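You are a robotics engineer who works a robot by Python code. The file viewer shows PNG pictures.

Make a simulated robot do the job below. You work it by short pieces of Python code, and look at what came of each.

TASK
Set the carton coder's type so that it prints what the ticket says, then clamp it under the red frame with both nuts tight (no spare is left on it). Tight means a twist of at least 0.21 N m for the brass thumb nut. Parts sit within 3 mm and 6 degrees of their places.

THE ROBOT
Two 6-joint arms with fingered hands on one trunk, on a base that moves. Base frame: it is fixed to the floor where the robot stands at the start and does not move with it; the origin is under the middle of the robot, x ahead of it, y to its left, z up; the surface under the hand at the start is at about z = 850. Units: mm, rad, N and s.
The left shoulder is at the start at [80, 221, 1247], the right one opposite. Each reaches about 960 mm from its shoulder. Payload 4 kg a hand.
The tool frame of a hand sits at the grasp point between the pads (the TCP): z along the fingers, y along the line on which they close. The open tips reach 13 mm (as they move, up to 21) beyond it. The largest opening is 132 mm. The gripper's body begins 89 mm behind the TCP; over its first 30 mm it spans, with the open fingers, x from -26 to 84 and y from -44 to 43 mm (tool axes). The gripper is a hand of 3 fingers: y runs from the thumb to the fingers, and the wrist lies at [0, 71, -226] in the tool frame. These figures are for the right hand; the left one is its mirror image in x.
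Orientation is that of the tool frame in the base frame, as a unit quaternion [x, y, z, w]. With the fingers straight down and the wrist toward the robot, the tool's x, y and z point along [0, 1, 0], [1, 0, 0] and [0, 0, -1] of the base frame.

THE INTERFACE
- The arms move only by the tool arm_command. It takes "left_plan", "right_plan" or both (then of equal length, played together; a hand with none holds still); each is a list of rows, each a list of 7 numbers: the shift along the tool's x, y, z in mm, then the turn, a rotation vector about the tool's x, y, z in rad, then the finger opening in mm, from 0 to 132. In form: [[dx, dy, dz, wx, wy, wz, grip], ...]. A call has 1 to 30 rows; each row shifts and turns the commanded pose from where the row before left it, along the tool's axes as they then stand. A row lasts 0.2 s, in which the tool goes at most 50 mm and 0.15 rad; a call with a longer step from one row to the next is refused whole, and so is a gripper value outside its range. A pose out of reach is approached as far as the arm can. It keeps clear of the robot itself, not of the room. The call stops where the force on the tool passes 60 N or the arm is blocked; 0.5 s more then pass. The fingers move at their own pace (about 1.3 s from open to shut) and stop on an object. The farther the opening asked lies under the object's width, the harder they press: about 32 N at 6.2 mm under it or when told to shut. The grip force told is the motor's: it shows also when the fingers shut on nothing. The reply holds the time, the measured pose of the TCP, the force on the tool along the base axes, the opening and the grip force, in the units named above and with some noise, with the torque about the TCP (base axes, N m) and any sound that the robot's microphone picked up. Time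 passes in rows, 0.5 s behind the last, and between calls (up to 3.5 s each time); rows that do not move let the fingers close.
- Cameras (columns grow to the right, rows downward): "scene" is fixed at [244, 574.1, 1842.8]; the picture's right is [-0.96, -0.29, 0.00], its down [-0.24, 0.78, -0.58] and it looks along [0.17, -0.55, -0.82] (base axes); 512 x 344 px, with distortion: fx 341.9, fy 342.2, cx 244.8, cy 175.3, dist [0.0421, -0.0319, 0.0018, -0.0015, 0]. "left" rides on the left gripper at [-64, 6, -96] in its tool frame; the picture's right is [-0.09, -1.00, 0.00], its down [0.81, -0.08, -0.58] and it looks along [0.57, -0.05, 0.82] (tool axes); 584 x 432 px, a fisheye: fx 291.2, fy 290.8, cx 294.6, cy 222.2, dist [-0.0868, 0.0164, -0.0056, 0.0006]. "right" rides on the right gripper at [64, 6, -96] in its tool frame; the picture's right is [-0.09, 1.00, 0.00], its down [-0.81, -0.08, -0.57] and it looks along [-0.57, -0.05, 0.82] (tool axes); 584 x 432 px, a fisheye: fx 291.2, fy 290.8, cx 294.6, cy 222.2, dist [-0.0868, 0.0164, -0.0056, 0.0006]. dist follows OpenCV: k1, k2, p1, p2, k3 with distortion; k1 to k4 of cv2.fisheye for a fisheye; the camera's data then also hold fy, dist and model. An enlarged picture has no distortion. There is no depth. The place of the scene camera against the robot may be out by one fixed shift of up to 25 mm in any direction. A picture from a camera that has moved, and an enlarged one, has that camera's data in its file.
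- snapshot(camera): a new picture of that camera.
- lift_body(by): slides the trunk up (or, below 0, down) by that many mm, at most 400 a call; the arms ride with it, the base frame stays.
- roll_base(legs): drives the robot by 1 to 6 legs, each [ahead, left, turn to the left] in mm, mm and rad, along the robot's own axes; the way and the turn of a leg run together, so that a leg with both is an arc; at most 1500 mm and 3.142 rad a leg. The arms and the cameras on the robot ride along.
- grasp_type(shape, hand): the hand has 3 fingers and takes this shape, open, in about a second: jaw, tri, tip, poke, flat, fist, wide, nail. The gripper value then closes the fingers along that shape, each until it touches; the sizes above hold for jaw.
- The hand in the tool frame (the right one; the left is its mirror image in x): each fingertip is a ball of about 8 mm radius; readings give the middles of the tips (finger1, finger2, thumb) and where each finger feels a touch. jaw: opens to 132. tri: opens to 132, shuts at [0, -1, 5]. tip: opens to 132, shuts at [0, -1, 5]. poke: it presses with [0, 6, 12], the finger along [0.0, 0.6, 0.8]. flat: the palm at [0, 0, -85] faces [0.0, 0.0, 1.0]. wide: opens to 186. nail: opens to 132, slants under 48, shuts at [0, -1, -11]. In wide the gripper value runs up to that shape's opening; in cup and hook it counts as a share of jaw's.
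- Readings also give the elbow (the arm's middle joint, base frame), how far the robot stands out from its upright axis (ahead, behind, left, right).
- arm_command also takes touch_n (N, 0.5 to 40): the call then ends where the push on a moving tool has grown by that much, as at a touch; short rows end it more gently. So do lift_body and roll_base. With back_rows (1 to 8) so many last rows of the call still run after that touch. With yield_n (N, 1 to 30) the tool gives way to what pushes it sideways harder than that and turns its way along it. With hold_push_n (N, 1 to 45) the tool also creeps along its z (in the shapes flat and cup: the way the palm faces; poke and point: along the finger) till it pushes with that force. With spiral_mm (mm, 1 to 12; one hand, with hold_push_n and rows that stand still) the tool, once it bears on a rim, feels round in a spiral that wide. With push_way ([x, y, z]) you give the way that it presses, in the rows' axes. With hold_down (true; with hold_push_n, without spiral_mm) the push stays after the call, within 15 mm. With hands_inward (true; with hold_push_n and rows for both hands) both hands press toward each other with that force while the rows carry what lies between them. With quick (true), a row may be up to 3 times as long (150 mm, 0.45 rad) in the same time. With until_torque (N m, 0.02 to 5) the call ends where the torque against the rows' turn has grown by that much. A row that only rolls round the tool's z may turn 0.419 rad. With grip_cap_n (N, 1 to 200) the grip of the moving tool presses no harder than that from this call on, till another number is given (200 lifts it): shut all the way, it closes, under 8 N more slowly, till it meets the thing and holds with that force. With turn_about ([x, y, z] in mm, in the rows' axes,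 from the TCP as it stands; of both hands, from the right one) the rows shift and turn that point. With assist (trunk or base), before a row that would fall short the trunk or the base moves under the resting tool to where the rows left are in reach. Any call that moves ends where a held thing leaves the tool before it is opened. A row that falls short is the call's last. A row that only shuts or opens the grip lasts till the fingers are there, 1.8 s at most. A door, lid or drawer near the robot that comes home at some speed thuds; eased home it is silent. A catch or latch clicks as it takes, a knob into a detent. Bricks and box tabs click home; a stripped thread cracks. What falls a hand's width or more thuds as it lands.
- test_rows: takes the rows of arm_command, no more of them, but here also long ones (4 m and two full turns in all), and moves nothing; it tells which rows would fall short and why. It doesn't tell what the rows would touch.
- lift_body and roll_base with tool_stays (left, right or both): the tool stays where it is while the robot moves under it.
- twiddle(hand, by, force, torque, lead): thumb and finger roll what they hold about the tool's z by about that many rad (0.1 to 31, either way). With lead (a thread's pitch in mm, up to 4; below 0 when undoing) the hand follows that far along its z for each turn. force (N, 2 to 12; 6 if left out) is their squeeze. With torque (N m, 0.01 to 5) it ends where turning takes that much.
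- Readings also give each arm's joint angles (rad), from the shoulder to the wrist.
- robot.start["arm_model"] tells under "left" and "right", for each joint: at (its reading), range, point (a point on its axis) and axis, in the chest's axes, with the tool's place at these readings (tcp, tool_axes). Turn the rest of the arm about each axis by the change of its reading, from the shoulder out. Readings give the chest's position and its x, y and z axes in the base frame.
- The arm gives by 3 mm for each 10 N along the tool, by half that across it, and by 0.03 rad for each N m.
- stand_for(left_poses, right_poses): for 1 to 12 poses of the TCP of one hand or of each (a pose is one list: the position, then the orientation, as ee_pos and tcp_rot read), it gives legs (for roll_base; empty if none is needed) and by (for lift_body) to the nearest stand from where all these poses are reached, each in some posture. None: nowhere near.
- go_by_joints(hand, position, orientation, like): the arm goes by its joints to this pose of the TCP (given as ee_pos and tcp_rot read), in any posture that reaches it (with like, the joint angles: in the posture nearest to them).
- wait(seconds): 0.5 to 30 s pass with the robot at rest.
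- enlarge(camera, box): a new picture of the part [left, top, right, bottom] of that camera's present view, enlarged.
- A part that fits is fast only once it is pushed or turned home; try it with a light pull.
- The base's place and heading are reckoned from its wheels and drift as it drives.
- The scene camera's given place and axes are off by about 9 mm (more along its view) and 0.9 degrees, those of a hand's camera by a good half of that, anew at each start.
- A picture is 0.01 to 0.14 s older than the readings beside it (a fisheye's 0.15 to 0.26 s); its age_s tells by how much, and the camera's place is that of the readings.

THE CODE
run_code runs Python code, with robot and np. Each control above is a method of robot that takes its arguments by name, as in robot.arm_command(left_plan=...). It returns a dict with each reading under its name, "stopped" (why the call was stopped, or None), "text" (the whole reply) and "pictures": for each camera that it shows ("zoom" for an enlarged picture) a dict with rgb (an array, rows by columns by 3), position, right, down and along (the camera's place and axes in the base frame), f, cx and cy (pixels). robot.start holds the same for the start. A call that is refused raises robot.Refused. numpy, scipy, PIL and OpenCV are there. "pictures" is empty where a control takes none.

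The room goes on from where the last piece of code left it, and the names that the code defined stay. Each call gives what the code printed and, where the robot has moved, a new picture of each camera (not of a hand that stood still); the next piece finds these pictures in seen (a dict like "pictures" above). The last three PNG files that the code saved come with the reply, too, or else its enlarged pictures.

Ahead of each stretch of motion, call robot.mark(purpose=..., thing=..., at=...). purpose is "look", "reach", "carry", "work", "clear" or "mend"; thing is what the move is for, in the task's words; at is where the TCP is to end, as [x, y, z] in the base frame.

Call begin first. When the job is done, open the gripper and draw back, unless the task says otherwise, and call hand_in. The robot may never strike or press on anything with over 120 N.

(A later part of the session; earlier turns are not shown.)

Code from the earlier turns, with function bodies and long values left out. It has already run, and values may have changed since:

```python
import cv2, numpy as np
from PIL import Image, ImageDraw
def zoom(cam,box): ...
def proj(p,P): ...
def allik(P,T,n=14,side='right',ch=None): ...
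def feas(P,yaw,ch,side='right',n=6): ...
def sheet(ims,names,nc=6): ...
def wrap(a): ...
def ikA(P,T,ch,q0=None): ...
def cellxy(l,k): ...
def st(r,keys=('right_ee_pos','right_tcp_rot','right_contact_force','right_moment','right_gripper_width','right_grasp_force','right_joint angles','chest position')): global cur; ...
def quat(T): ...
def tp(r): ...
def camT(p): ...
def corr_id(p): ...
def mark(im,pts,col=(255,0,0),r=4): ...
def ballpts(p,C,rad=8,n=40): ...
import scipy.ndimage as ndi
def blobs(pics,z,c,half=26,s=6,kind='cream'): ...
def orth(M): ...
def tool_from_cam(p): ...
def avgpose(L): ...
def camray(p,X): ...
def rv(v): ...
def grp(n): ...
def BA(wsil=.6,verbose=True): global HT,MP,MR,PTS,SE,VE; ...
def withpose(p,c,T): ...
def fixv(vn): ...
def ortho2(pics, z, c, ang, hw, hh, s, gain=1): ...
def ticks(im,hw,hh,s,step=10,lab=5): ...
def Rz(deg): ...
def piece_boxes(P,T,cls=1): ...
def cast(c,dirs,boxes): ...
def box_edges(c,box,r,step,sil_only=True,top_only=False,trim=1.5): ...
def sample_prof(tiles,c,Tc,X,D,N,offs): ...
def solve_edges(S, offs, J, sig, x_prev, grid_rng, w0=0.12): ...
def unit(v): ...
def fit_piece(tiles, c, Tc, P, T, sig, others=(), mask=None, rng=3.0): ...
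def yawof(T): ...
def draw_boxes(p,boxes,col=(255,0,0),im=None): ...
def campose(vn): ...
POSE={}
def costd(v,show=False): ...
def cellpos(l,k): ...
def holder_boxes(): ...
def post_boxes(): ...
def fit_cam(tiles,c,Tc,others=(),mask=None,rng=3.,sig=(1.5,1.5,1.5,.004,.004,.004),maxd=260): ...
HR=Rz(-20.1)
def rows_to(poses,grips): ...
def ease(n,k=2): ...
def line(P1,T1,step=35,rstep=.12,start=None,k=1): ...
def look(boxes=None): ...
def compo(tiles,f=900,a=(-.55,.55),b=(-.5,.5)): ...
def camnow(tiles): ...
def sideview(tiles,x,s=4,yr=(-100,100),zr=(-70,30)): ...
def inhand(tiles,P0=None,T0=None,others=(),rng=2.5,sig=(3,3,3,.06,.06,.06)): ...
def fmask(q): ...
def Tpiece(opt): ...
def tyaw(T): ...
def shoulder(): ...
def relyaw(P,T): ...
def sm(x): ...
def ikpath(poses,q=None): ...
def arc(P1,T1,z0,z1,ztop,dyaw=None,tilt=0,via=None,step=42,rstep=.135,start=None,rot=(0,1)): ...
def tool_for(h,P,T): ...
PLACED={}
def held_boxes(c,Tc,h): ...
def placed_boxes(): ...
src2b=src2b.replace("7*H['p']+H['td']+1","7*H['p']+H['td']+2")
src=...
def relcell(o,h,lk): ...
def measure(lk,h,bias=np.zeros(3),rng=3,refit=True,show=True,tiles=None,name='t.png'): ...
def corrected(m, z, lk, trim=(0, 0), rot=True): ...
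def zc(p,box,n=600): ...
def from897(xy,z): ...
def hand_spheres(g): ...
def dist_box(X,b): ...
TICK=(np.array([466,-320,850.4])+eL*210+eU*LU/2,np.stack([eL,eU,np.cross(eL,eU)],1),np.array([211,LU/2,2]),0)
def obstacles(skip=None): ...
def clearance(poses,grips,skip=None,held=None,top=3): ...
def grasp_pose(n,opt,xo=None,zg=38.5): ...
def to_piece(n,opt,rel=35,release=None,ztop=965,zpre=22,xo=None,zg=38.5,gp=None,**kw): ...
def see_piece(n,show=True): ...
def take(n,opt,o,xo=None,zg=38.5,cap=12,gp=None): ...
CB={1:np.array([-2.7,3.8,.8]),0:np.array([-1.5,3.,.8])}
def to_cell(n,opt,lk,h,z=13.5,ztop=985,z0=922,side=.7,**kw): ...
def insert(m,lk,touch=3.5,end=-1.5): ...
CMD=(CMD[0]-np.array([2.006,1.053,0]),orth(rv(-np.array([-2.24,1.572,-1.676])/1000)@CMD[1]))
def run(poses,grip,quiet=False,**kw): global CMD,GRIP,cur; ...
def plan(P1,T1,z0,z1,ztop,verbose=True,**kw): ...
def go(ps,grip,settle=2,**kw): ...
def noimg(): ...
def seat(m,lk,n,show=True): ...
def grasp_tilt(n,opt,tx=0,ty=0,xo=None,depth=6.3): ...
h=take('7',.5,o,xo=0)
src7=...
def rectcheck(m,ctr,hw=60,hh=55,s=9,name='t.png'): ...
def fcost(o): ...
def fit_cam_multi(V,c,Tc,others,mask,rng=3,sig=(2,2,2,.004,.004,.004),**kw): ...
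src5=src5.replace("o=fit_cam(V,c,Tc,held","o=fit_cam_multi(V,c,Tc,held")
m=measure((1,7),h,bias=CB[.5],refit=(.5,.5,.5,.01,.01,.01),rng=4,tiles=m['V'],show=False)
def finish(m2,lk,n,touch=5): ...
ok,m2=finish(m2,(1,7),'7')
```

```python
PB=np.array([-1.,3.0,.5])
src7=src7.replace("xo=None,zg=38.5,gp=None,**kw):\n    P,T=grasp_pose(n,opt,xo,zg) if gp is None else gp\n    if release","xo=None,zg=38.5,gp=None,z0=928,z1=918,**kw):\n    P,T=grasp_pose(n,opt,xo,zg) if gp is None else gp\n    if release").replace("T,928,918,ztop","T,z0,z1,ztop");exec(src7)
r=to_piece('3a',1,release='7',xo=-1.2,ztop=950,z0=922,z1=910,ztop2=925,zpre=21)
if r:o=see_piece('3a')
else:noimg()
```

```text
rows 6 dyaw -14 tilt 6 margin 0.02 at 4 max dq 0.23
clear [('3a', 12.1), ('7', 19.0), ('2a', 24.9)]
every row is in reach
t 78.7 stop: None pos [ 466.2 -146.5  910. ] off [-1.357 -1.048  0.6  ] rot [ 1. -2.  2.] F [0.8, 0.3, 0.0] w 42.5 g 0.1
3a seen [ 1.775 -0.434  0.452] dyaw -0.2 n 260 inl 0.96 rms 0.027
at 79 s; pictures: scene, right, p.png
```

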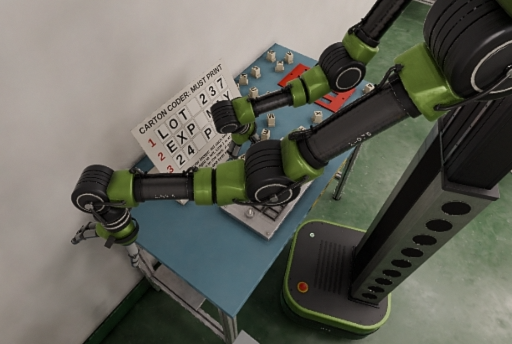

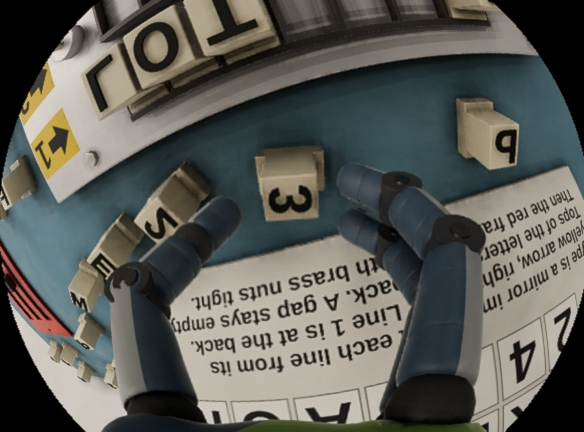

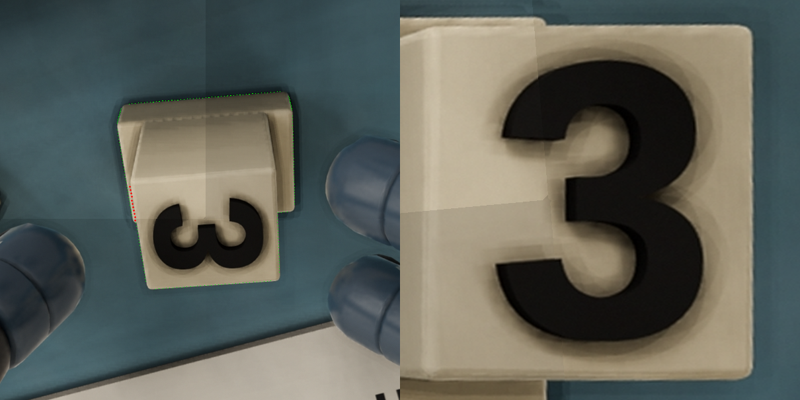

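```python
h=take('3a',1,o,xo=-1.2);r=None
CB[1]=np.array([-2.7,3.0,1.3])
if h and h['inl']>.8:
    r=to_cell('3a',1,(1,6),h,z0=905,z1=958,ztop=945,ztop2=985,side=-.5,rot=(0,.9))
if r:m=measure((1,6),h,bias=CB[1],refit=(.5,.5,.5,.01,.01,.01),rng=3)
else:noimg()
```

```text
t 81.2 stop: None pos [ 468.8 -145.   889.5] off [-0.539  0.884 -0.1  ] rot [-1.  4. -3.] F [-0.5, 0.2, 0.2] w 24.8 g 12.4
[[11.7, 20.9, 5.2], [-12.1, 18.1, 4.9], [-0.2, -20.2, 3.7]] [[12.3, 14.0, 5.1], [-10.9, 13.9, 5.7], [0.1, -13.8, 2.1]]
in hand [-0.545 -0.663 38.874] [ 0.113 -0.233 -0.045] n 194 inl 0.99 rms 0.031
rows 21 dyaw 104 tilt 32 margin 0.05 at 1 max dq 0.19
clear [('7', 2.1), ('2a', 39.5), ('T', 41.2)]
every row is in reach
t 85.9 stop: None pos [415.3 -31.6 921.5] off [-0.083 -0.427 -0.058] rot [-1.  1.  2.] F [0.4, -0.3, 0.1] w 23.4 g 11.2
starts [0.0169, 0.017, 0.017, 0.02, 0.0202]
holder fit n 1034 inl 0.92 rms 0.087 sd [0.17  0.152 0.099] | hand [ 0.243 -0.884 38.886] n 197 inl 0.94 | REL [-0.274 -2.024 16.15 ] [-0.982 -0.086 -0.052] bias [-3.603  2.507  3.956]
at 86 s; pictures: scene, right, t.png
```

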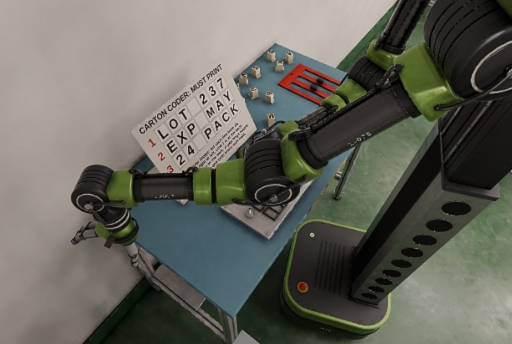

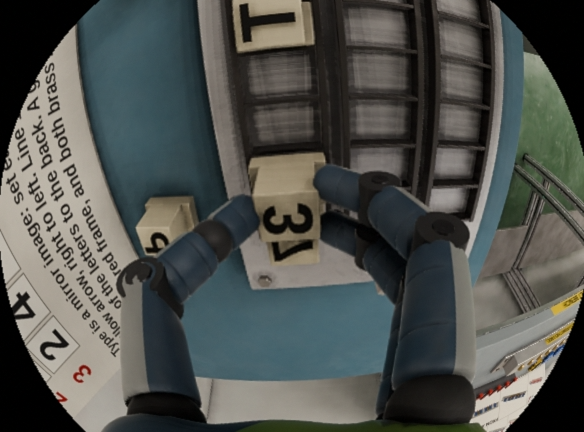

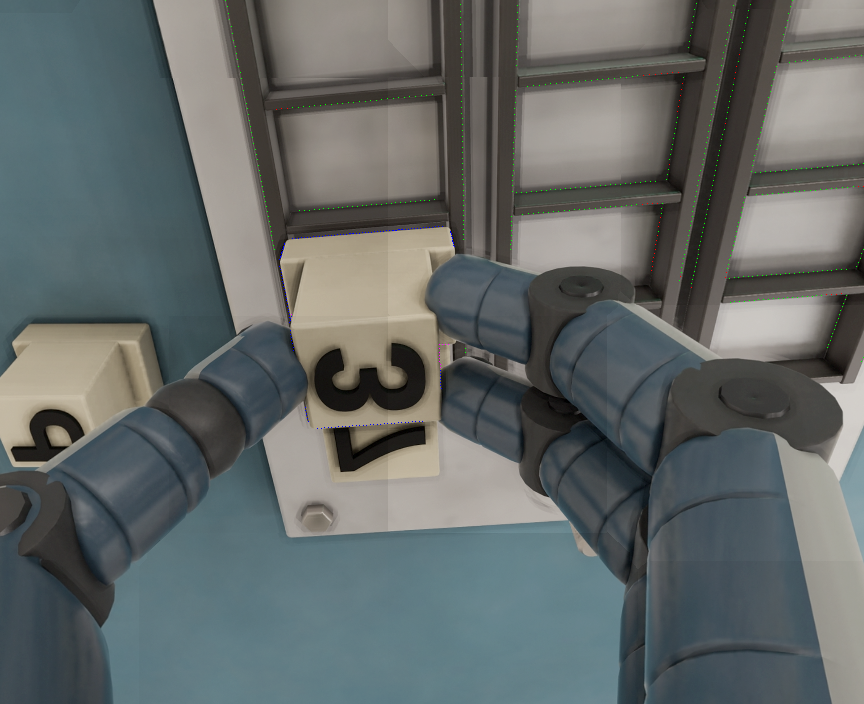

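```python
rectcheck(m,(30,20),hw=55,hh=50,s=8,name='t2.png')
cp=withpose(compo(m['V'],f=2400,a=(-.2,.15),b=(-.28,.14)),MP,MR)
im=mark(cp['rgb'],proj(cp,m['h']['X']),(0,0,255),0);im=mark(im,proj(cp,h['X']),(255,0,0),0);Image.fromarray(im).save('t.png')
print(h['P'],m['h']['P'],cur['right_fingertips'],cur.get('right_touch'))
```

```text
[-0.545 -0.663 38.874] [ 0.243 -0.884 38.886] [[12.0, 19.6, 4.8], [-12.1, 18.1, 4.9], [-0.6, -19.9, 4.1]] [[12.0, 13.4, 4.6], [-11.1, 13.0, 4.6], [0.4, -14.2, 4.2]]
at 86 s; pictures: t2.png, t.png
```

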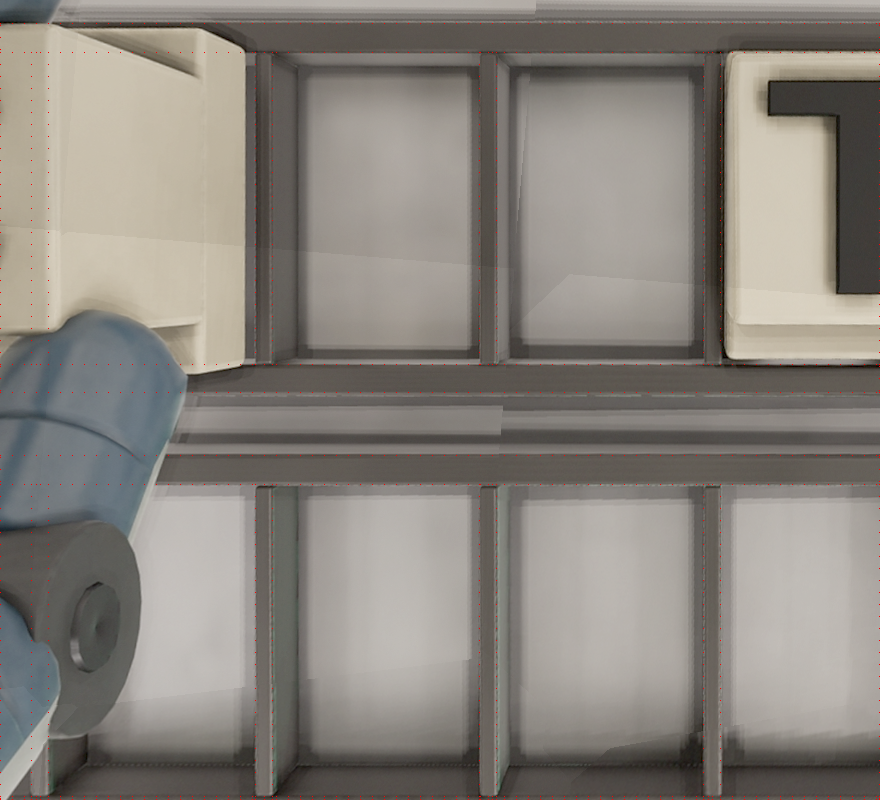

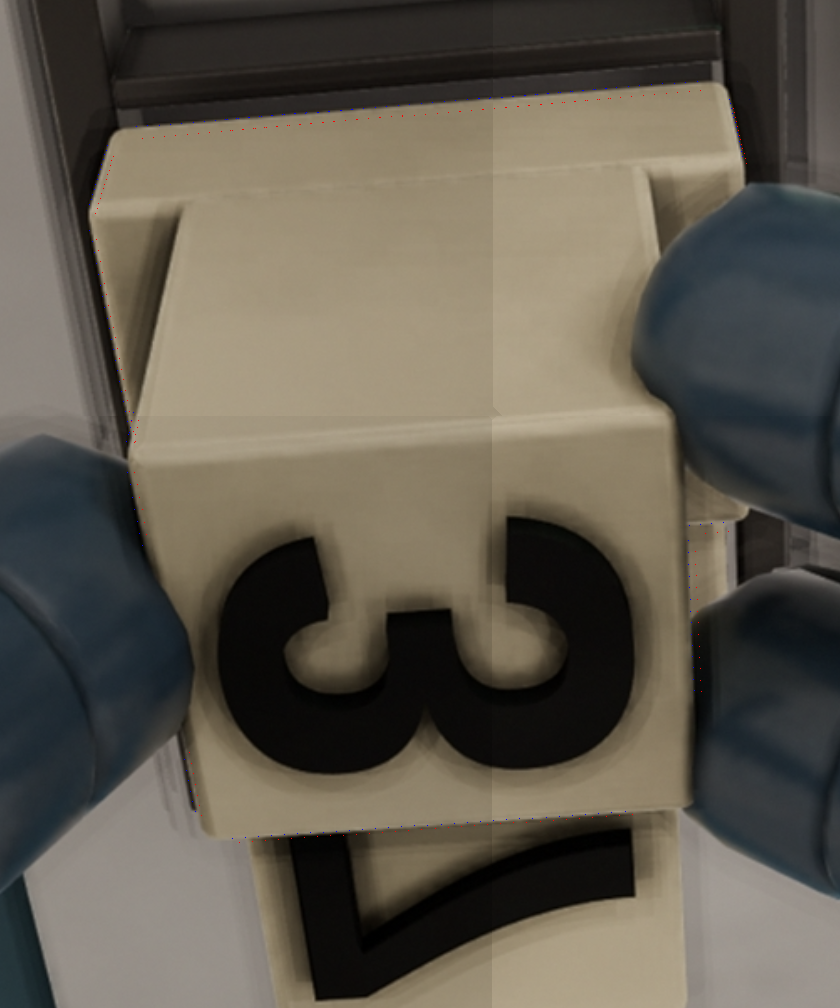

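```python
def insert(m,lk,touch=4.5,end=-2.):
    z=min(12.5,m['d'][2]);P1,T1=corrected(m,z,lk,rot=np.abs(m['w']).max()>.5)
    lag=max(0,m['bias'][2]-.3);P1=P1+[0,0,min(lag,m['d'][2]-z+1)];dz=z-end
    ps=[(P1,T1),(P1-[0,0,.5],T1)]+[(P1-[0,0,a],T1) for a in np.linspace(2.5,dz+1,4)]
    return run(ps,0,touch_n=touch)
def seat(m,lk,n):
    r=insert(m,lk);m2=measure(lk,m['h'],bias=m['bias']*[1,1,.2],refit=(.5,.5,.5,.015,.015,.015),rng=3.5)
    ok=m2['d'][2]<1.5
    if ok:PLACED[n]=(cellpos(*lk),HR)
    print('SEATED' if ok else 'NOT SEATED',n)
    if not ok and m2['d'][2]<8:return finish(m2,lk,n)
    return ok,m2
ok,m2=seat(m,(1,6),'3a')
```

```text
t 88.0 stop: stopped in row 6 (right hand): touch pos [416.4 -29.6 909.8] off [0.238 0.413 3.734] rot [-6.  1. -0.] F [-0.9, 0.0, 1.4] w 23.7 g 12.0
starts [0.0163, 0.0163, 0.0165, 0.0165, 0.0222]
holder fit n 939 inl 0.93 rms 0.088 sd [0.157 0.138 0.088] | hand [ 0.252 -0.833 39.019] n 100 inl 0.94 | REL [0.416 0.41  0.358] [-0.614 -0.145  0.203] bias [-3.1    2.941  0.054]
SEATED 3a
at 88 s; pictures: scene, right, t.png
```

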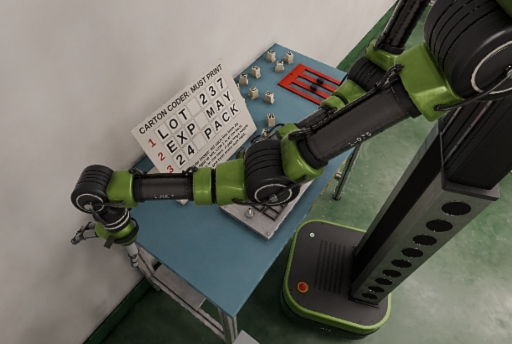

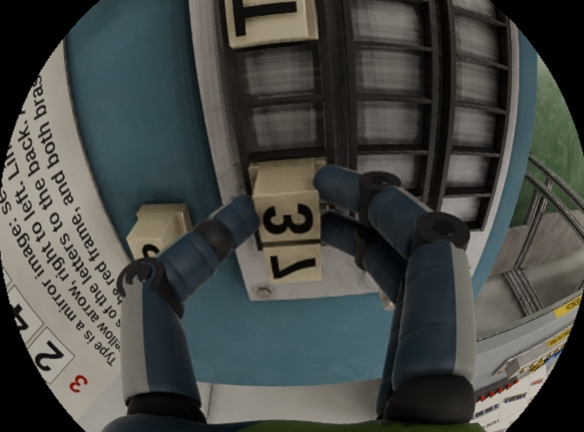

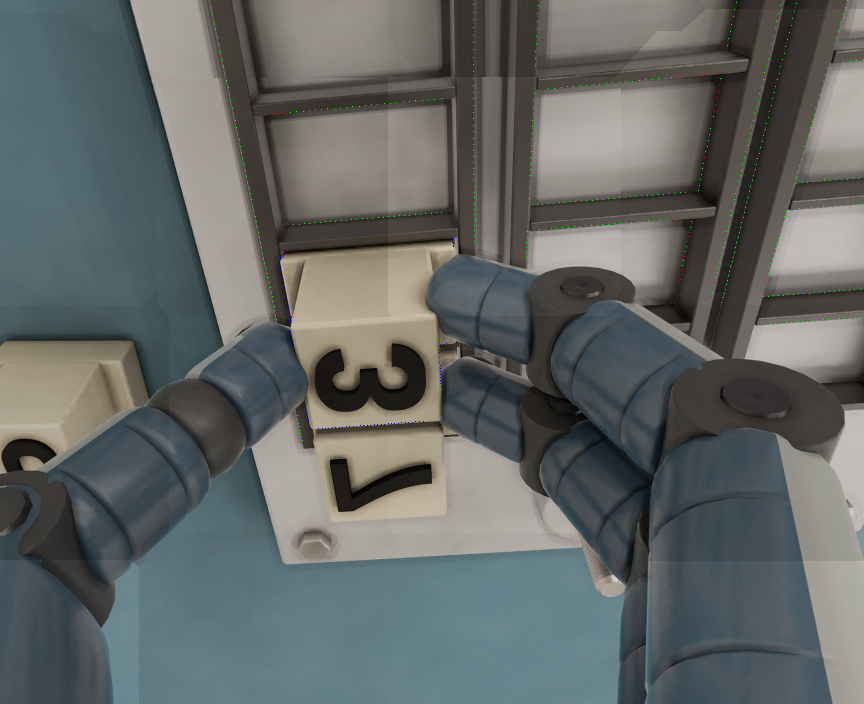

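```python
CB[1]=np.array([-3.0,2.9,1.3]);PB=np.array([-1.6,3.0,.5])
r=to_piece('2a',1,release='3',xo=-1.,zg=37.5,ztop=960,ztop2=945,z1=914)
if r:o=see_piece('2a')
else:noimg()
```

```text
rows 12 dyaw -72 tilt 0 margin 0.19 at 10 max dq 0.08
clear [('2a', 11.4), ('T', 20.5), ('3a', 20.8)]
every row is in reach
t 92.2 stop: None pos [ 433.4 -212.5  909.2] off [-0.225  0.556 -0.2  ] rot [0. 0. 5.] F [-0.2, -0.6, 0.4] w 42.1 g 0.1
2a seen [-1.134  0.171  0.272] dyaw 0.2 n 259 inl 1.00 rms 0.059
at 92 s; pictures: scene, right, p.png
```

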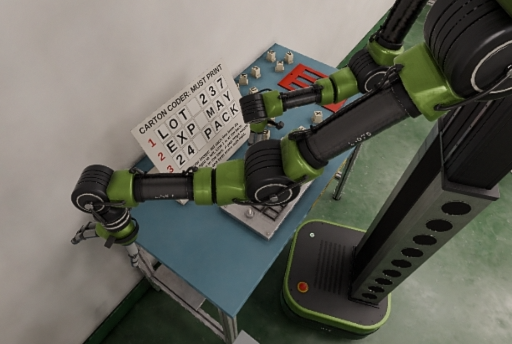

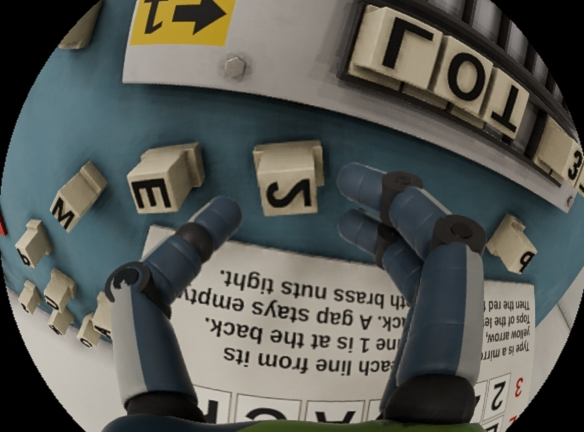

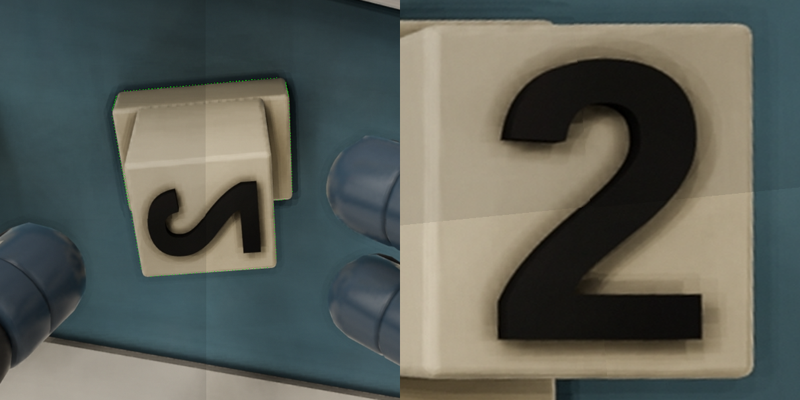

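```python
def carry_seat(n,opt,lk,h,auto=True,**kw):
    global m,m2
    r=to_cell(n,opt,lk,h,**kw)
    if not r or r['stopped']:noimg();return False
    m=measure(lk,h,bias=CB[opt],refit=(.6,.6,.6,.015,.015,.015),rng=3,name='t0.png')
    good=m['o']['inl']>.88 and m['o']['rms']<.105 and m['h']['inl']>.85 and np.abs(m['d'][:2]).max()<3
    if not(good and auto):print('HOLD');return False
    CB[opt]=CB[opt]*.5+.5*np.r_[m['bias'][:2],1.3]
    ok,m2=seat(m,lk,n);return ok
h=take('2a',1,o,xo=-1.,zg=37.5,cap=14)
if h and h['inl']>.8:ok=carry_seat('2a',1,(1,5),h,side=-.3,z0=915,ztop=975,ztop2=985,tilts=(0,6,12))
```

```text
t 94.6 stop: None pos [ 432.7 -212.6  886.9] off [ 0.212  0.288 -1.7  ] rot [0. 0. 4.] F [-0.4, -0.2, 0.0] w 24.3 g 13.9
[[12.3, 20.0, 5.2], [-12.4, 20.0, 5.0], [-0.2, -17.8, 3.4]] [[9.8, 15.1, 5.3], [-10.8, 14.9, 5.6], [0.0, -12.4, 3.0]]
in hand [-1.966  0.01  37.99 ] [0.994 0.257 0.836] n 183 inl 1.00 rms 0.028
rows 15 dyaw 73 tilt 0 margin 0.17 at 2 max dq 0.10
clear [('3a', 2.1), ('T', 21.4), ('O', 22.3)]
every row is in reach
t 98.2 stop: None pos [406.1 -58.5 920.4] off [-0.534  0.714 -0.256] rot [-2. -0.  1.] F [-0.6, -0.6, 0.1] w 24.3 g 13.4
starts [0.0155, 0.0155, 0.0155, 0.0155, 0.0165]
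holder fit n 1007 inl 0.92 rms 0.077 sd [0.145 0.144 0.098] | hand [-2.419 -0.191 37.825] n 176 inl 0.98 | REL [-0.048 -0.276 12.952] [ 0.574 -0.679 -0.36 ] bias [-3.523  2.605  0.587]
t 100.3 stop: stopped in row 6 (right hand): touch pos [406.4 -59.4 909.4] off [-0.941 -0.629  4.391] rot [-3. -2.  5.] F [-0.3, 0.6, 0.7] w 24.3 g 14.1
starts [0.0174, 0.0175, 0.0187, 0.0187, 0.0187]
holder fit n 955 inl 0.91 rms 0.083 sd [0.131 0.131 0.096] | hand [-2.769 -0.182 37.851] n 92 inl 0.91 | REL [-0.289  2.346 -0.259] [ 0.17  -0.199  0.279] bias [-3.172  4.625 -1.319]
SEATED 2a
at 100 s; pictures: scene, right, t0.png, t.png
```

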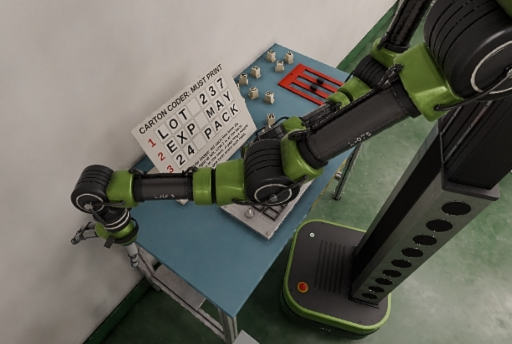

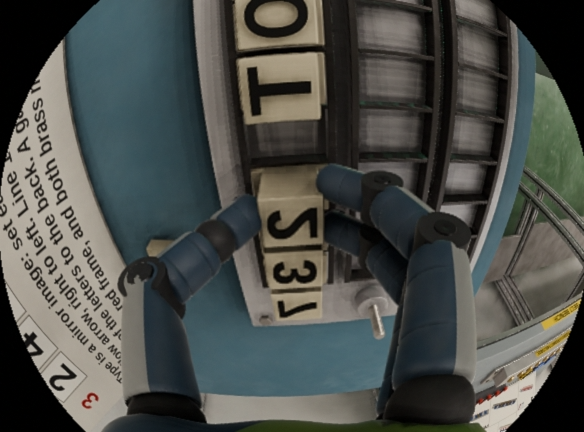

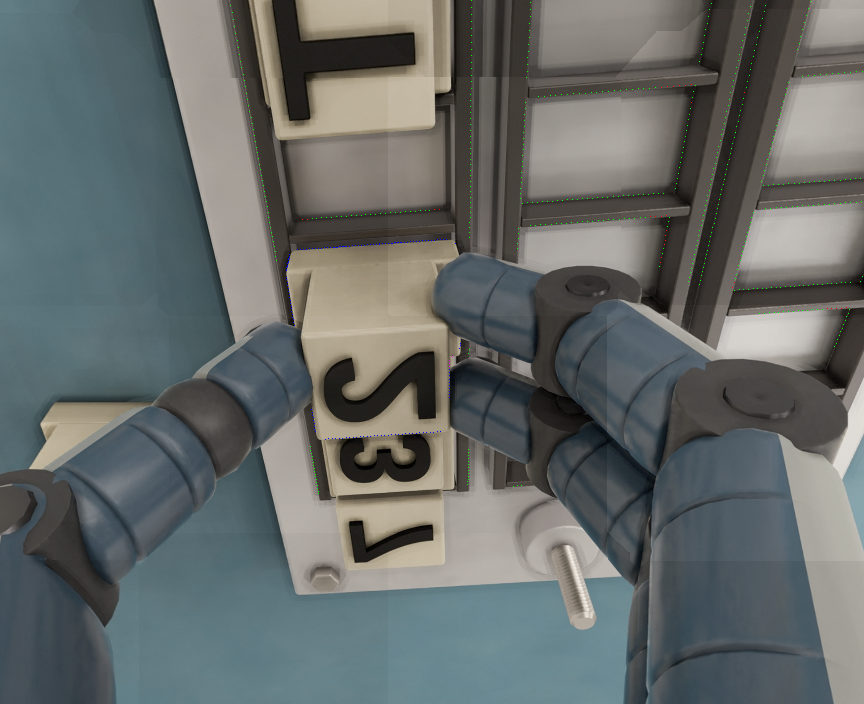

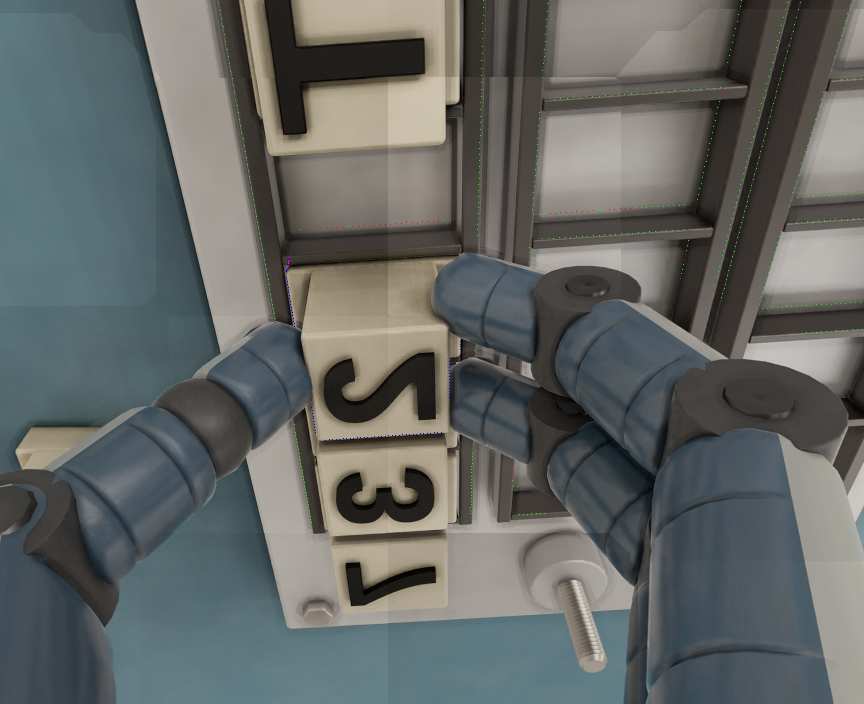

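```python
src=src.replace("np.percentile(S.max(1),60)","np.percentile(S.max(1),92)");exec(src)
src2b=src2b.replace("return dict(c=c,Tc=Tc,n=len(X)","k0=len(offs)//2;g=pr.mean(2);con=g[:,k0+4:k0+9].mean(1)-g[:,k0-8:k0-3].mean(1)\n    return dict(con=float(con.mean()),c=c,Tc=Tc,n=len(X)");exec(src2b)
def fit_cam_multi(V,c,Tc,others,mask,rng=3,sig=(2,2,2,.004,.004,.004),verbose=False,**kw):
    o=fit_cam(V,c,Tc,others,mask,rng=rng,sig=sig,**kw);best=[o];c0=o['c']
    for a,b in((0,-2),(0,2),(-1.8,0),(1.8,0),(0,-1),(0,1)):
        best.append(fit_cam(V,c0+HR@np.array([a,b,0]),Tc,others,mask,rng=.75,sig=sig,**kw))
    best=[b for b in best if b];sc=lambda b:b['con']*(1-5*fcost(b));best.sort(key=lambda b:-sc(b));o=best[0]
    if verbose:
        for b in best:print('  ',HR.T@(b['c']-o['c']),'con %.4f cost %.4f sc %.4f'%(b['con'],fcost(b),sc(b)))
    alt=[sc(b) for b in best if np.linalg.norm((b['c']-o['c'])[:2])>1.2]
    o2=fit_cam(V,o['c'],o['Tc'],others,mask,rng=0,sig=sig,**kw);o=o2 if sc(o2)>sc(o)*.98 else o
    o['lead']=sc(o)/max(alt) if alt else 9;print('lead %.2f'%o['lead'],end=' ')
    return o
for mm in(m,m2):
    c=mm['Pt']+mm['Tt']@MP;Tc=mm['Tt']@MR;pb=[b for n,(P,T) in PLACED.items() if n!='2a' for b in piece_boxes(P,T)]
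    o=fit_cam_multi(mm['V'],c,Tc,held_boxes(c,Tc,mm['h'])+pb,fmask,verbose=True);print(relcell(o,mm['h'],(1,5))[:2])
noimg()
```

```text
[0. 0. 0.] con 0.0910 cost 0.0551 sc 0.0659
   [ 4.539  0.564 -2.148] con 0.0705 cost 0.0154 sc 0.0650
   [ 4.539  0.567 -2.146] con 0.0704 cost 0.0154 sc 0.0650
   [ 4.541  0.574 -2.146] con 0.0704 cost 0.0155 sc 0.0649
   [ 4.552  2.619 -2.143] con 0.0655 cost 0.0166 sc 0.0601
   [ 4.486 -0.52  -2.013] con 0.0635 cost 0.0335 sc 0.0529
   [ 8.01   1.273 -1.082] con 0.0453 cost 0.0553 sc 0.0328
lead 1.00 (array([-2.532, -1.042, 15.238]), array([ 0.516, -1.482, -0.618]))
   [0. 0. 0.] con 0.0668 cost 0.0188 sc 0.0605
   [0.003 0.011 0.002] con 0.0668 cost 0.0188 sc 0.0605
   [0.005 0.015 0.003] con 0.0667 cost 0.0188 sc 0.0604
   [-6.058 -0.93   2.921] con 0.0833 cost 0.0608 sc 0.0580
   [-0.038  1.948  0.041] con 0.0608 cost 0.0175 sc 0.0555
   [ 0.004 -1.119  0.114] con 0.0594 cost 0.0313 sc 0.0501
   [-0.868 -1.298  3.749] con 0.0410 cost 0.0524 sc 0.0302
lead 1.04 (array([-0.29 ,  0.469, -0.263]), array([ 0.198, -0.184,  0.278]))
at 100 s; pictures: none, as the robot has not moved
```

```python
def glyph_rays(V,c,Tc,occl,mask):
    pp=[withpose(p,c,Tc) for p in V];out=[];s=6;hw=15
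    for n,(P,T) in PLACED.items():
        G=P+[0,0,40.5];cs=G+np.array([[a,b,0] for a in(-11,0,11) for b in(-10.5,0,10.5)])@HR.T;q=(cs-c)@Tc
        if q[:,2].min()<30 or (mask is not None and mask(q).any()):continue
        if len(occl) and (cast(c,unit(cs-c),occl)[0]<np.linalg.norm(cs-c,axis=1)).any():continue
        im=ortho2(pp,G[2],G,yawof(HR),hw,hw,s)
        if (im.sum(2)==0).mean()>.01:continue
        f=cv2.GaussianBlur(im.astype(np.float32),(0,0),.8);g=f[...,0];hi=np.percentile(g,75);lab,k=ndi.label(g<hi*.45);bb=None
        for i,sl in enumerate(ndi.find_objects(lab)):
            hh=(sl[0].stop-sl[0].start)/s;ww=(sl[1].stop-sl[1].start)/s
            if 19.5<hh<23.5 and 11<ww<23.5 and sl[0].start>0 and sl[1].start>0 and sl[0].stop<2*hw*s and sl[1].stop<2*hw*s and (lab[sl]==i+1).sum()/s/s>80:bb=sl
        if bb is None:continue
        X=G+HR@np.array([hw-(bb[0].start+bb[0].stop)/2/s,hw-(bb[1].start+bb[1].stop)/2/s,0])
        out.append((n,G,unit((X-c)@Tc)))
    return out
def glyph_off(gr,c,Tc):
    return np.array([(HR.T@(c+(Tc@d)*(G[2]-c[2])/(Tc@d)[2]-G))[:2] for n,G,d in gr]).reshape(-1,2)
def fit_cam_multi(V,c,Tc,others,mask,rng=3,sig=(2,2,2,.004,.004,.004),verbose=False,**kw):
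    gr=glyph_rays(V,c,Tc,others[:2],mask);best=[]
    if gr:
        for dz in(-3,-1.5,0,1.5,3):
            c1=c+[0,0,dz];c1=c1-HR@np.r_[np.median(glyph_off(gr,c1,Tc),0),0];best.append(fit_cam(V,c1,Tc,others,mask,rng=.5,sig=sig,**kw))
    o=fit_cam(V,c,Tc,others,mask,rng=rng,sig=sig,**kw);best.append(o)
    if not gr:
        for a,b in((0,-2),(0,2),(-1.8,0),(1.8,0),(0,-1),(0,1)):best.append(fit_cam(V,o['c']+HR@np.array([a,b,0]),Tc,others,mask,rng=.75,sig=sig,**kw))
    best=[b for b in best if b]
    for b in best:
        e=glyph_off(gr,b['c'],b['Tc']);b['go']=e.mean(0) if gr else np.zeros(2)
        b['sc']=fcost(b)+.03*(np.maximum(0,np.abs(e)-.55).mean() if gr else 0)-.2*b['con']
    best.sort(key=lambda b:b['sc']);o=best[0]
    if verbose:
        for b in best:print('  ',HR.T@(b['c']-o['c']),'con %.4f cost %.4f sc %.4f'%(b['con'],fcost(b),b['sc']),b['go'])
    o2=fit_cam(V,o['c'],o['Tc'],others,mask,rng=0,sig=sig,**kw);o=o2 if fcost(o2)<fcost(o)+.001 else o
    e=glyph_off(gr,o['c'],o['Tc']);o['go']=e.mean(0) if gr else np.zeros(2);o['ng']=len(gr)
    print('glyphs',{n:np.round(v,1).tolist() for (n,_,_),v in zip(gr,e)},end=' ');return o
keep=PLACED.pop('2a')
for mm in(m,m2):
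    c=CMD[0]*0+mm['Pt']+mm['Tt']@MP+[1.5,-1.5,1.5];Tc=mm['Tt']@MR
    o=fit_cam_multi(mm['V'],c,Tc,held_boxes(c,Tc,mm['h'])+placed_boxes(),fmask,verbose=True);print(relcell(o,mm['h'],(1,5))[:2])
PLACED['2a']=keep;noimg()
```

```text
[0. 0. 0.] con 0.0702 cost 0.0155 sc 0.0029 [0.171 0.28 ]
   [ 0.004  0.002 -0.004] con 0.0702 cost 0.0155 sc 0.0029 [0.172 0.279]
   [ 0.005  0.    -0.002] con 0.0703 cost 0.0155 sc 0.0029 [0.173 0.279]
   [-0.004 -0.001  0.004] con 0.0702 cost 0.0155 sc 0.0029 [0.171 0.28 ]
   [-4.033 -0.87   5.022] con 0.0954 cost 0.0563 sc 0.0781 [-1.33   0.663]
   [-4.047 -0.869  5.028] con 0.0956 cost 0.0563 sc 0.0783 [-1.333  0.669]
glyphs {'O': [-0.2, -0.3], 'T': [0.3, 0.3], '7': [0.3, 0.8]} (array([-0.048, -0.278, 12.955]), array([ 0.575, -0.68 , -0.36 ]))
   [0. 0. 0.] con 0.0665 cost 0.0190 sc 0.0073 [0.363 0.531]
   [0.004 0.005 0.002] con 0.0665 cost 0.0190 sc 0.0073 [0.365 0.531]
   [-0.003 -0.007  0.002] con 0.0665 cost 0.0190 sc 0.0073 [0.363 0.532]
   [3.193 0.552 0.578] con 0.0822 cost 0.0640 sc 0.0566 [1.154 0.155]
   [ 3.214 -2.102  0.286] con 0.0779 cost 0.0617 sc 0.0636 [ 1.166 -1.089]
   [-3.518 -5.086  4.817] con 0.0598 cost 0.0671 sc 0.0854 [-1.065 -1.688]
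glyphs {'T': [0.4, 0.3], '7': [0.4, 0.9], '3a': [0.3, 0.4]} (array([-0.289,  0.468, -0.26 ]), array([ 0.198, -0.185,  0.278]))
at 100 s; pictures: none, as the robot has not moved
```

```python
PB=np.array([-.9,3.0,.5])
r=to_piece('E',1,release='2',rel=34,xo=1.,zg=38,ztop=960,ztop2=945,z1=914)
if r:o=see_piece('E')
else:noimg()
```

```text
rows 13 dyaw -76 tilt 0 margin 0.24 at 11 max dq 0.07
clear [('E', 11.8), ('2a', 20.8), ('T', 20.8)]
every row is in reach
t 104.7 stop: None pos [ 424.1 -285.4  908. ] off [-0.029  0.09  -1.9  ] rot [ 2. -0.  1.] F [-0.4, 0.0, 0.0] w 42.7 g 0.0
E seen [-0.183 -1.319 -0.883] dyaw -0.2 n 260 inl 1.00 rms 0.047
at 105 s; pictures: scene, right, p.png
```

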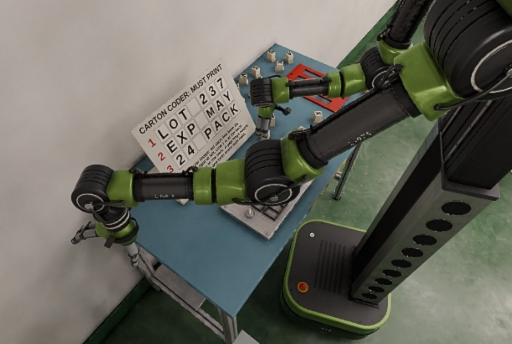

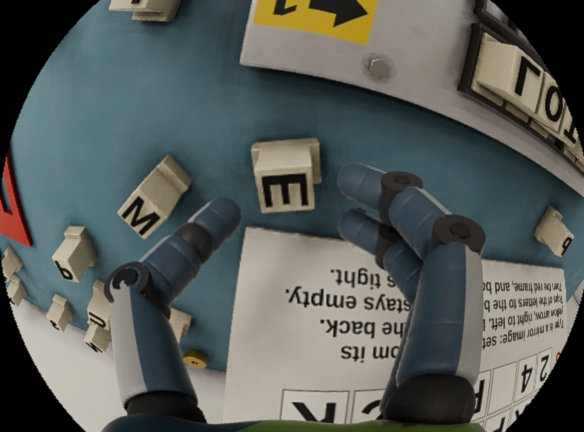

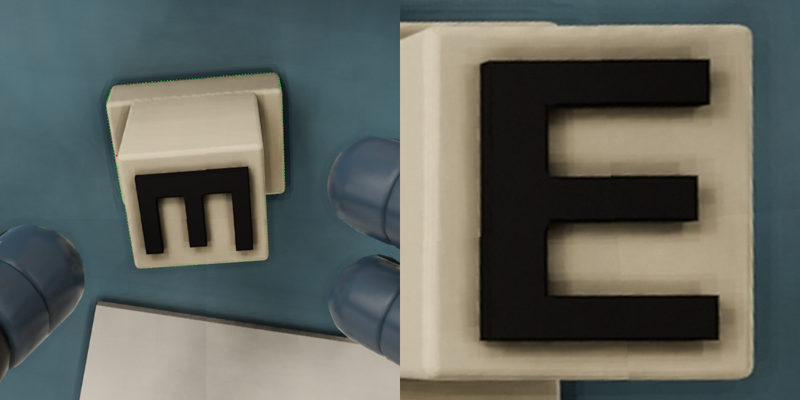

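```python
def carry_seat(n,opt,lk,h,auto=True,**kw):
    global m,m2
    r=to_cell(n,opt,lk,h,**kw)
    if not r or r['stopped']:noimg();return False
    m=measure(lk,h,bias=CB[opt],refit=(.6,.6,.6,.015,.015,.015),rng=3)
    good=m['o']['inl']>.85 and m['o']['rms']<.11 and m['h']['inl']>.85 and np.abs(m['d'][:2]).max()<3 and np.abs(m['o']['go']).max()<.85
    if not(good and auto):print('HOLD');return False
    CB[opt]=CB[opt]*.5+.5*np.r_[m['bias'][:2],1.3]
    ok,m2=seat(m,lk,n);return ok
CB[1]=np.array([-2.2,3.4,1.3])
h=take('E',1,o,xo=.3,zg=38,cap=14)
if h and h['inl']>.8:ok=carry_seat('E',1,(2,1),h,side=0,z0=925,ztop=985,tilts=(0,6,12))
```

```text
t 107.3 stop: None pos [ 423.4 -287.2  888.7] off [ 0.149 -0.451 -0.4  ] rot [0. 0. 6.] F [0.0, -0.1, 0.5] w 25.2 g 14.1
[[11.7, 20.8, 4.2], [-11.5, 19.2, 5.4], [-0.6, -18.8, 2.8]] [[11.6, 14.6, 3.8], [-10.8, 13.4, 5.1], [-0.3, -13.2, 3.3]]
in hand [ 0.243 -0.496 36.973] [1.961 0.467 0.741] n 188 inl 1.00 rms 0.022
rows 16 dyaw 76 tilt 0 margin 0.2 at 2 max dq 0.10
clear [('L', 10.5), ('O', 15.8), ('posts', 18.5)]
every row is in reach
t 111.0 stop: None pos [ 316.5 -145.5  917.3] off [-1.065 -1.366 -2.35 ] rot [ 0. -1. -2.] F [-0.3, 0.4, -1.0] w 24.7 g 14.1
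glyphs {'7': [0.5, 1.2], '3a': [0.5, 0.8], '2a': [0.2, 0.6]} holder fit n 678 inl 0.95 rms 0.082 sd [0.208 0.106 0.167] | hand [ 0.38  -0.7   37.034] n 184 inl 1.00 | REL [ 0.11  -1.933 13.313] [-0.072  0.332 -0.179] bias [-2.883  1.733  1.181]
HOLD
at 111 s; pictures: scene, right, t.png
```

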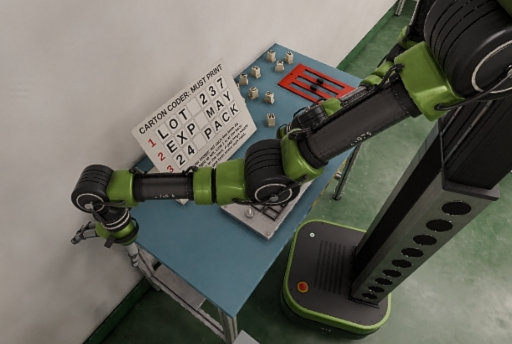

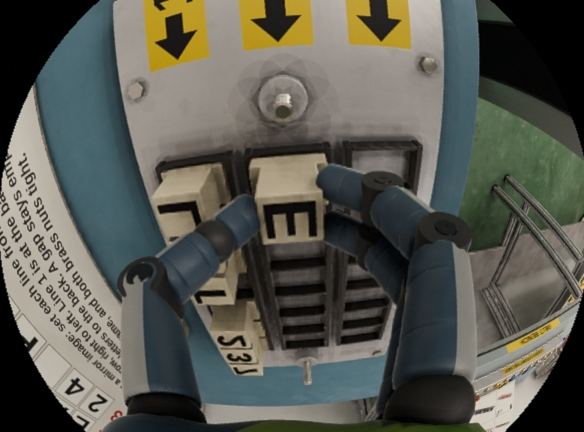

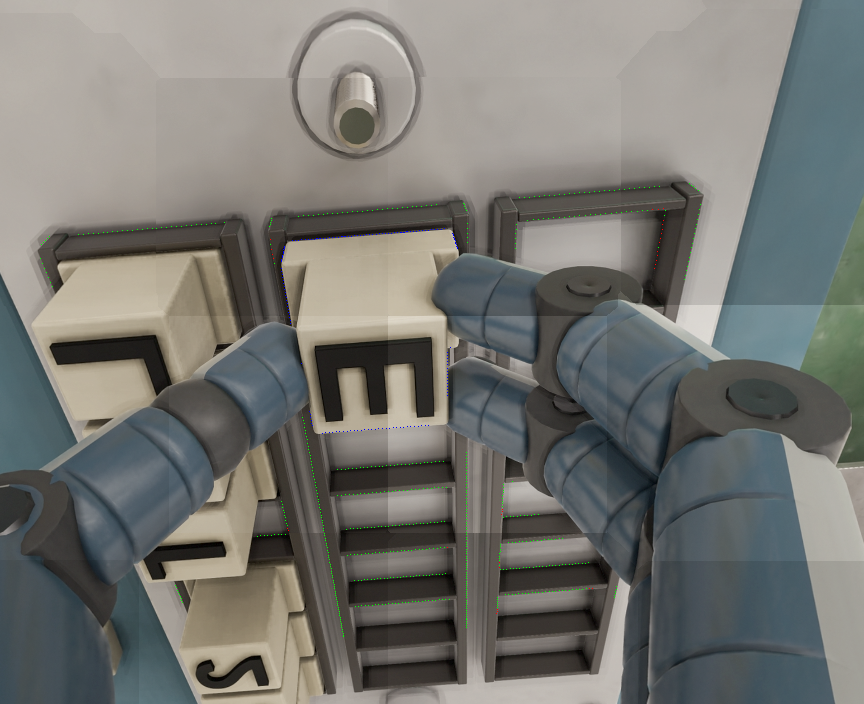

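```python
import inspect
ok,m2=seat(m,(2,1),'E');CB[1]=np.array([-2.6,2.3,1.3])
```

```text
t 113.0 stop: stopped in row 6 (right hand): touch pos [ 317.8 -141.2  907.4] off [-0.325  1.081  3.182] rot [ 0. -1. -2.] F [-1.6, -0.6, 0.9] w 24.7 g 14.0
glyphs {'7': [0.6, 1.2], '3a': [0.5, 0.9], '2a': [0.3, 0.7]} holder fit n 791 inl 0.93 rms 0.073 sd [0.178 0.087 0.138] | hand [ 0.314 -0.854 36.954] n 85 inl 0.96 | REL [ 0.445  0.774 -0.442] [-0.028 -0.063  0.034] bias [-2.43   2.225 -0.399]
SEATED E
at 113 s; pictures: scene, right, t.png
```

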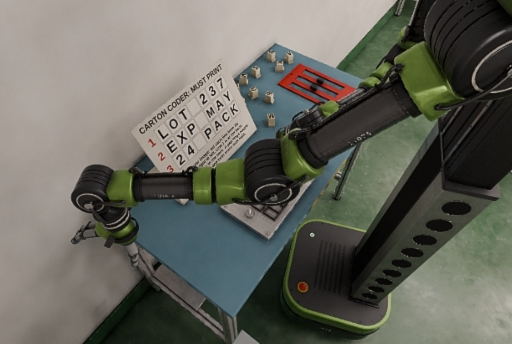

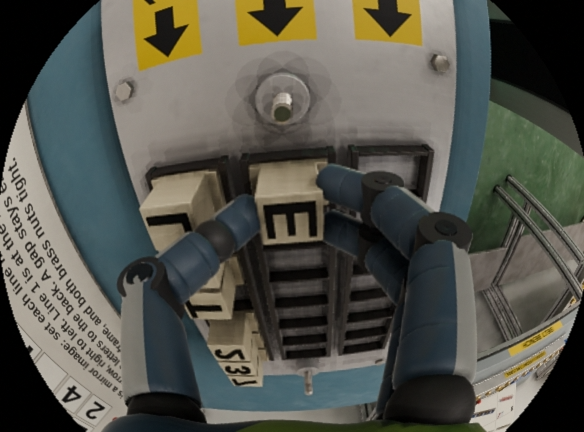

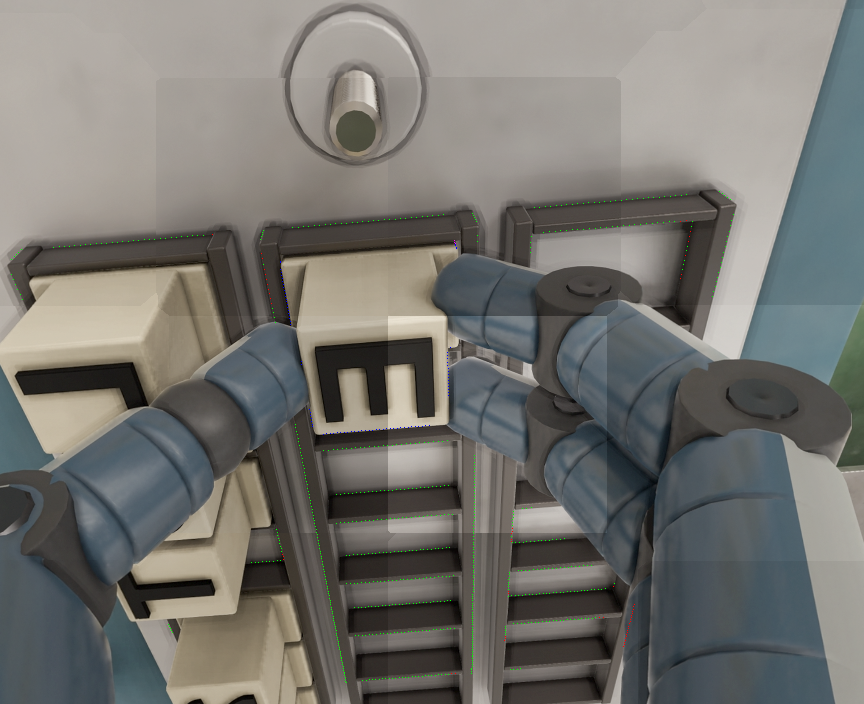

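```python
ims=[]
for vn in('R2','S0'):
    im=ortho2(fixv(vn),891,POSE['X']['P'],yawof(POSE['X']['T']),15,15,14)[:,::-1];ims.append(im)
    g=cv2.GaussianBlur(im[...,0].astype(np.float32),(0,0),1.5);lab,k=ndi.label(g<np.percentile(g,75)*.5);i=lab[210,210];mk=lab==i
    rows=np.where(mk.any(1))[0];w=lambda r:(np.ptp(np.where(mk[r])[0])+1)/14
    print(vn,'top',[round(w(rows[0]+a),2) for a in(16,24,32)],'bottom',[round(w(rows[-1]-a),2) for a in(16,24,32)],'waist at',(rows[np.argmin([w(r) for r in rows[40:-40]])+40]-rows.mean())/14)
# ticket X
pp=fixv('S0');C,T,Hh,_=TICK
z=zoom('scene',[150,95,215,160]);z=withpose(z,*SE)
U,Vv=np.meshgrid(np.linspace(215,20,420),np.linspace(110,-85,420));Pp=C+U[...,None]*T[:,0]+Vv[...,None]*T[:,1];uv=proj(z,Pp).astype(np.float32)
ims.append(cv2.remap(z['rgb'],uv[...,0],uv[...,1],cv2.INTER_CUBIC));Image.fromarray(np.hstack(ims)).save('t.png')
```

```text
R2 top [np.float64(18.36), np.float64(17.64), np.float64(17.0)] bottom [np.float64(17.07), np.float64(16.36), np.float64(15.71)] waist at 0.39285714285714285
S0 top [np.float64(18.14), np.float64(17.5), np.float64(16.93)] bottom [np.float64(17.14), np.float64(16.43), np.float64(15.57)] waist at 0.6071428571428571
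at 113 s; pictures: t.png
```

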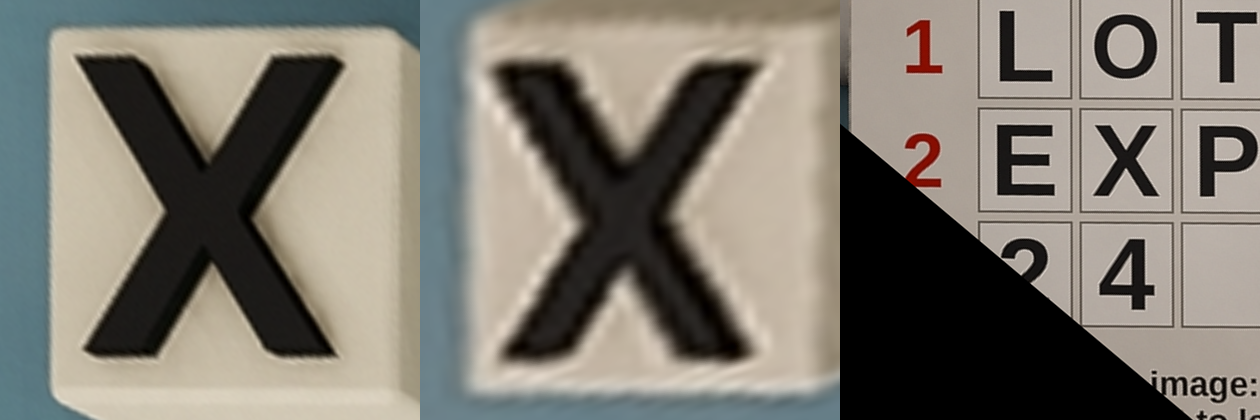

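```python
POSE['X']['T']=Rz(180)@POSE['X']['T']
PB=np.array([-1.,3.0,.5])
r=to_piece('X',1,release='E',rel=33,xo=1.,zg=38,ztop=975,ztop2=935,z1=910,zpre=21)
if r:o=see_piece('X')
else:noimg()
```

```text
rows 20 dyaw -137 tilt 0 margin 0.03 at 18 max dq 0.09
clear [('X', 13.0), ('posts', 17.3), ('E', 23.5)]
every row is in reach
t 118.9 stop: None pos [ 250.7 -439.4  907.7] off [-1.525 -2.256 -1.2  ] rot [ 2. -1.  1.] F [-0.9, 0.0, -0.5] w 41.2 g 0.1
X seen [-2.463  1.154 -0.161] dyaw -0.7 n 259 inl 1.00 rms 0.042
at 119 s; pictures: scene, right, p.png
```

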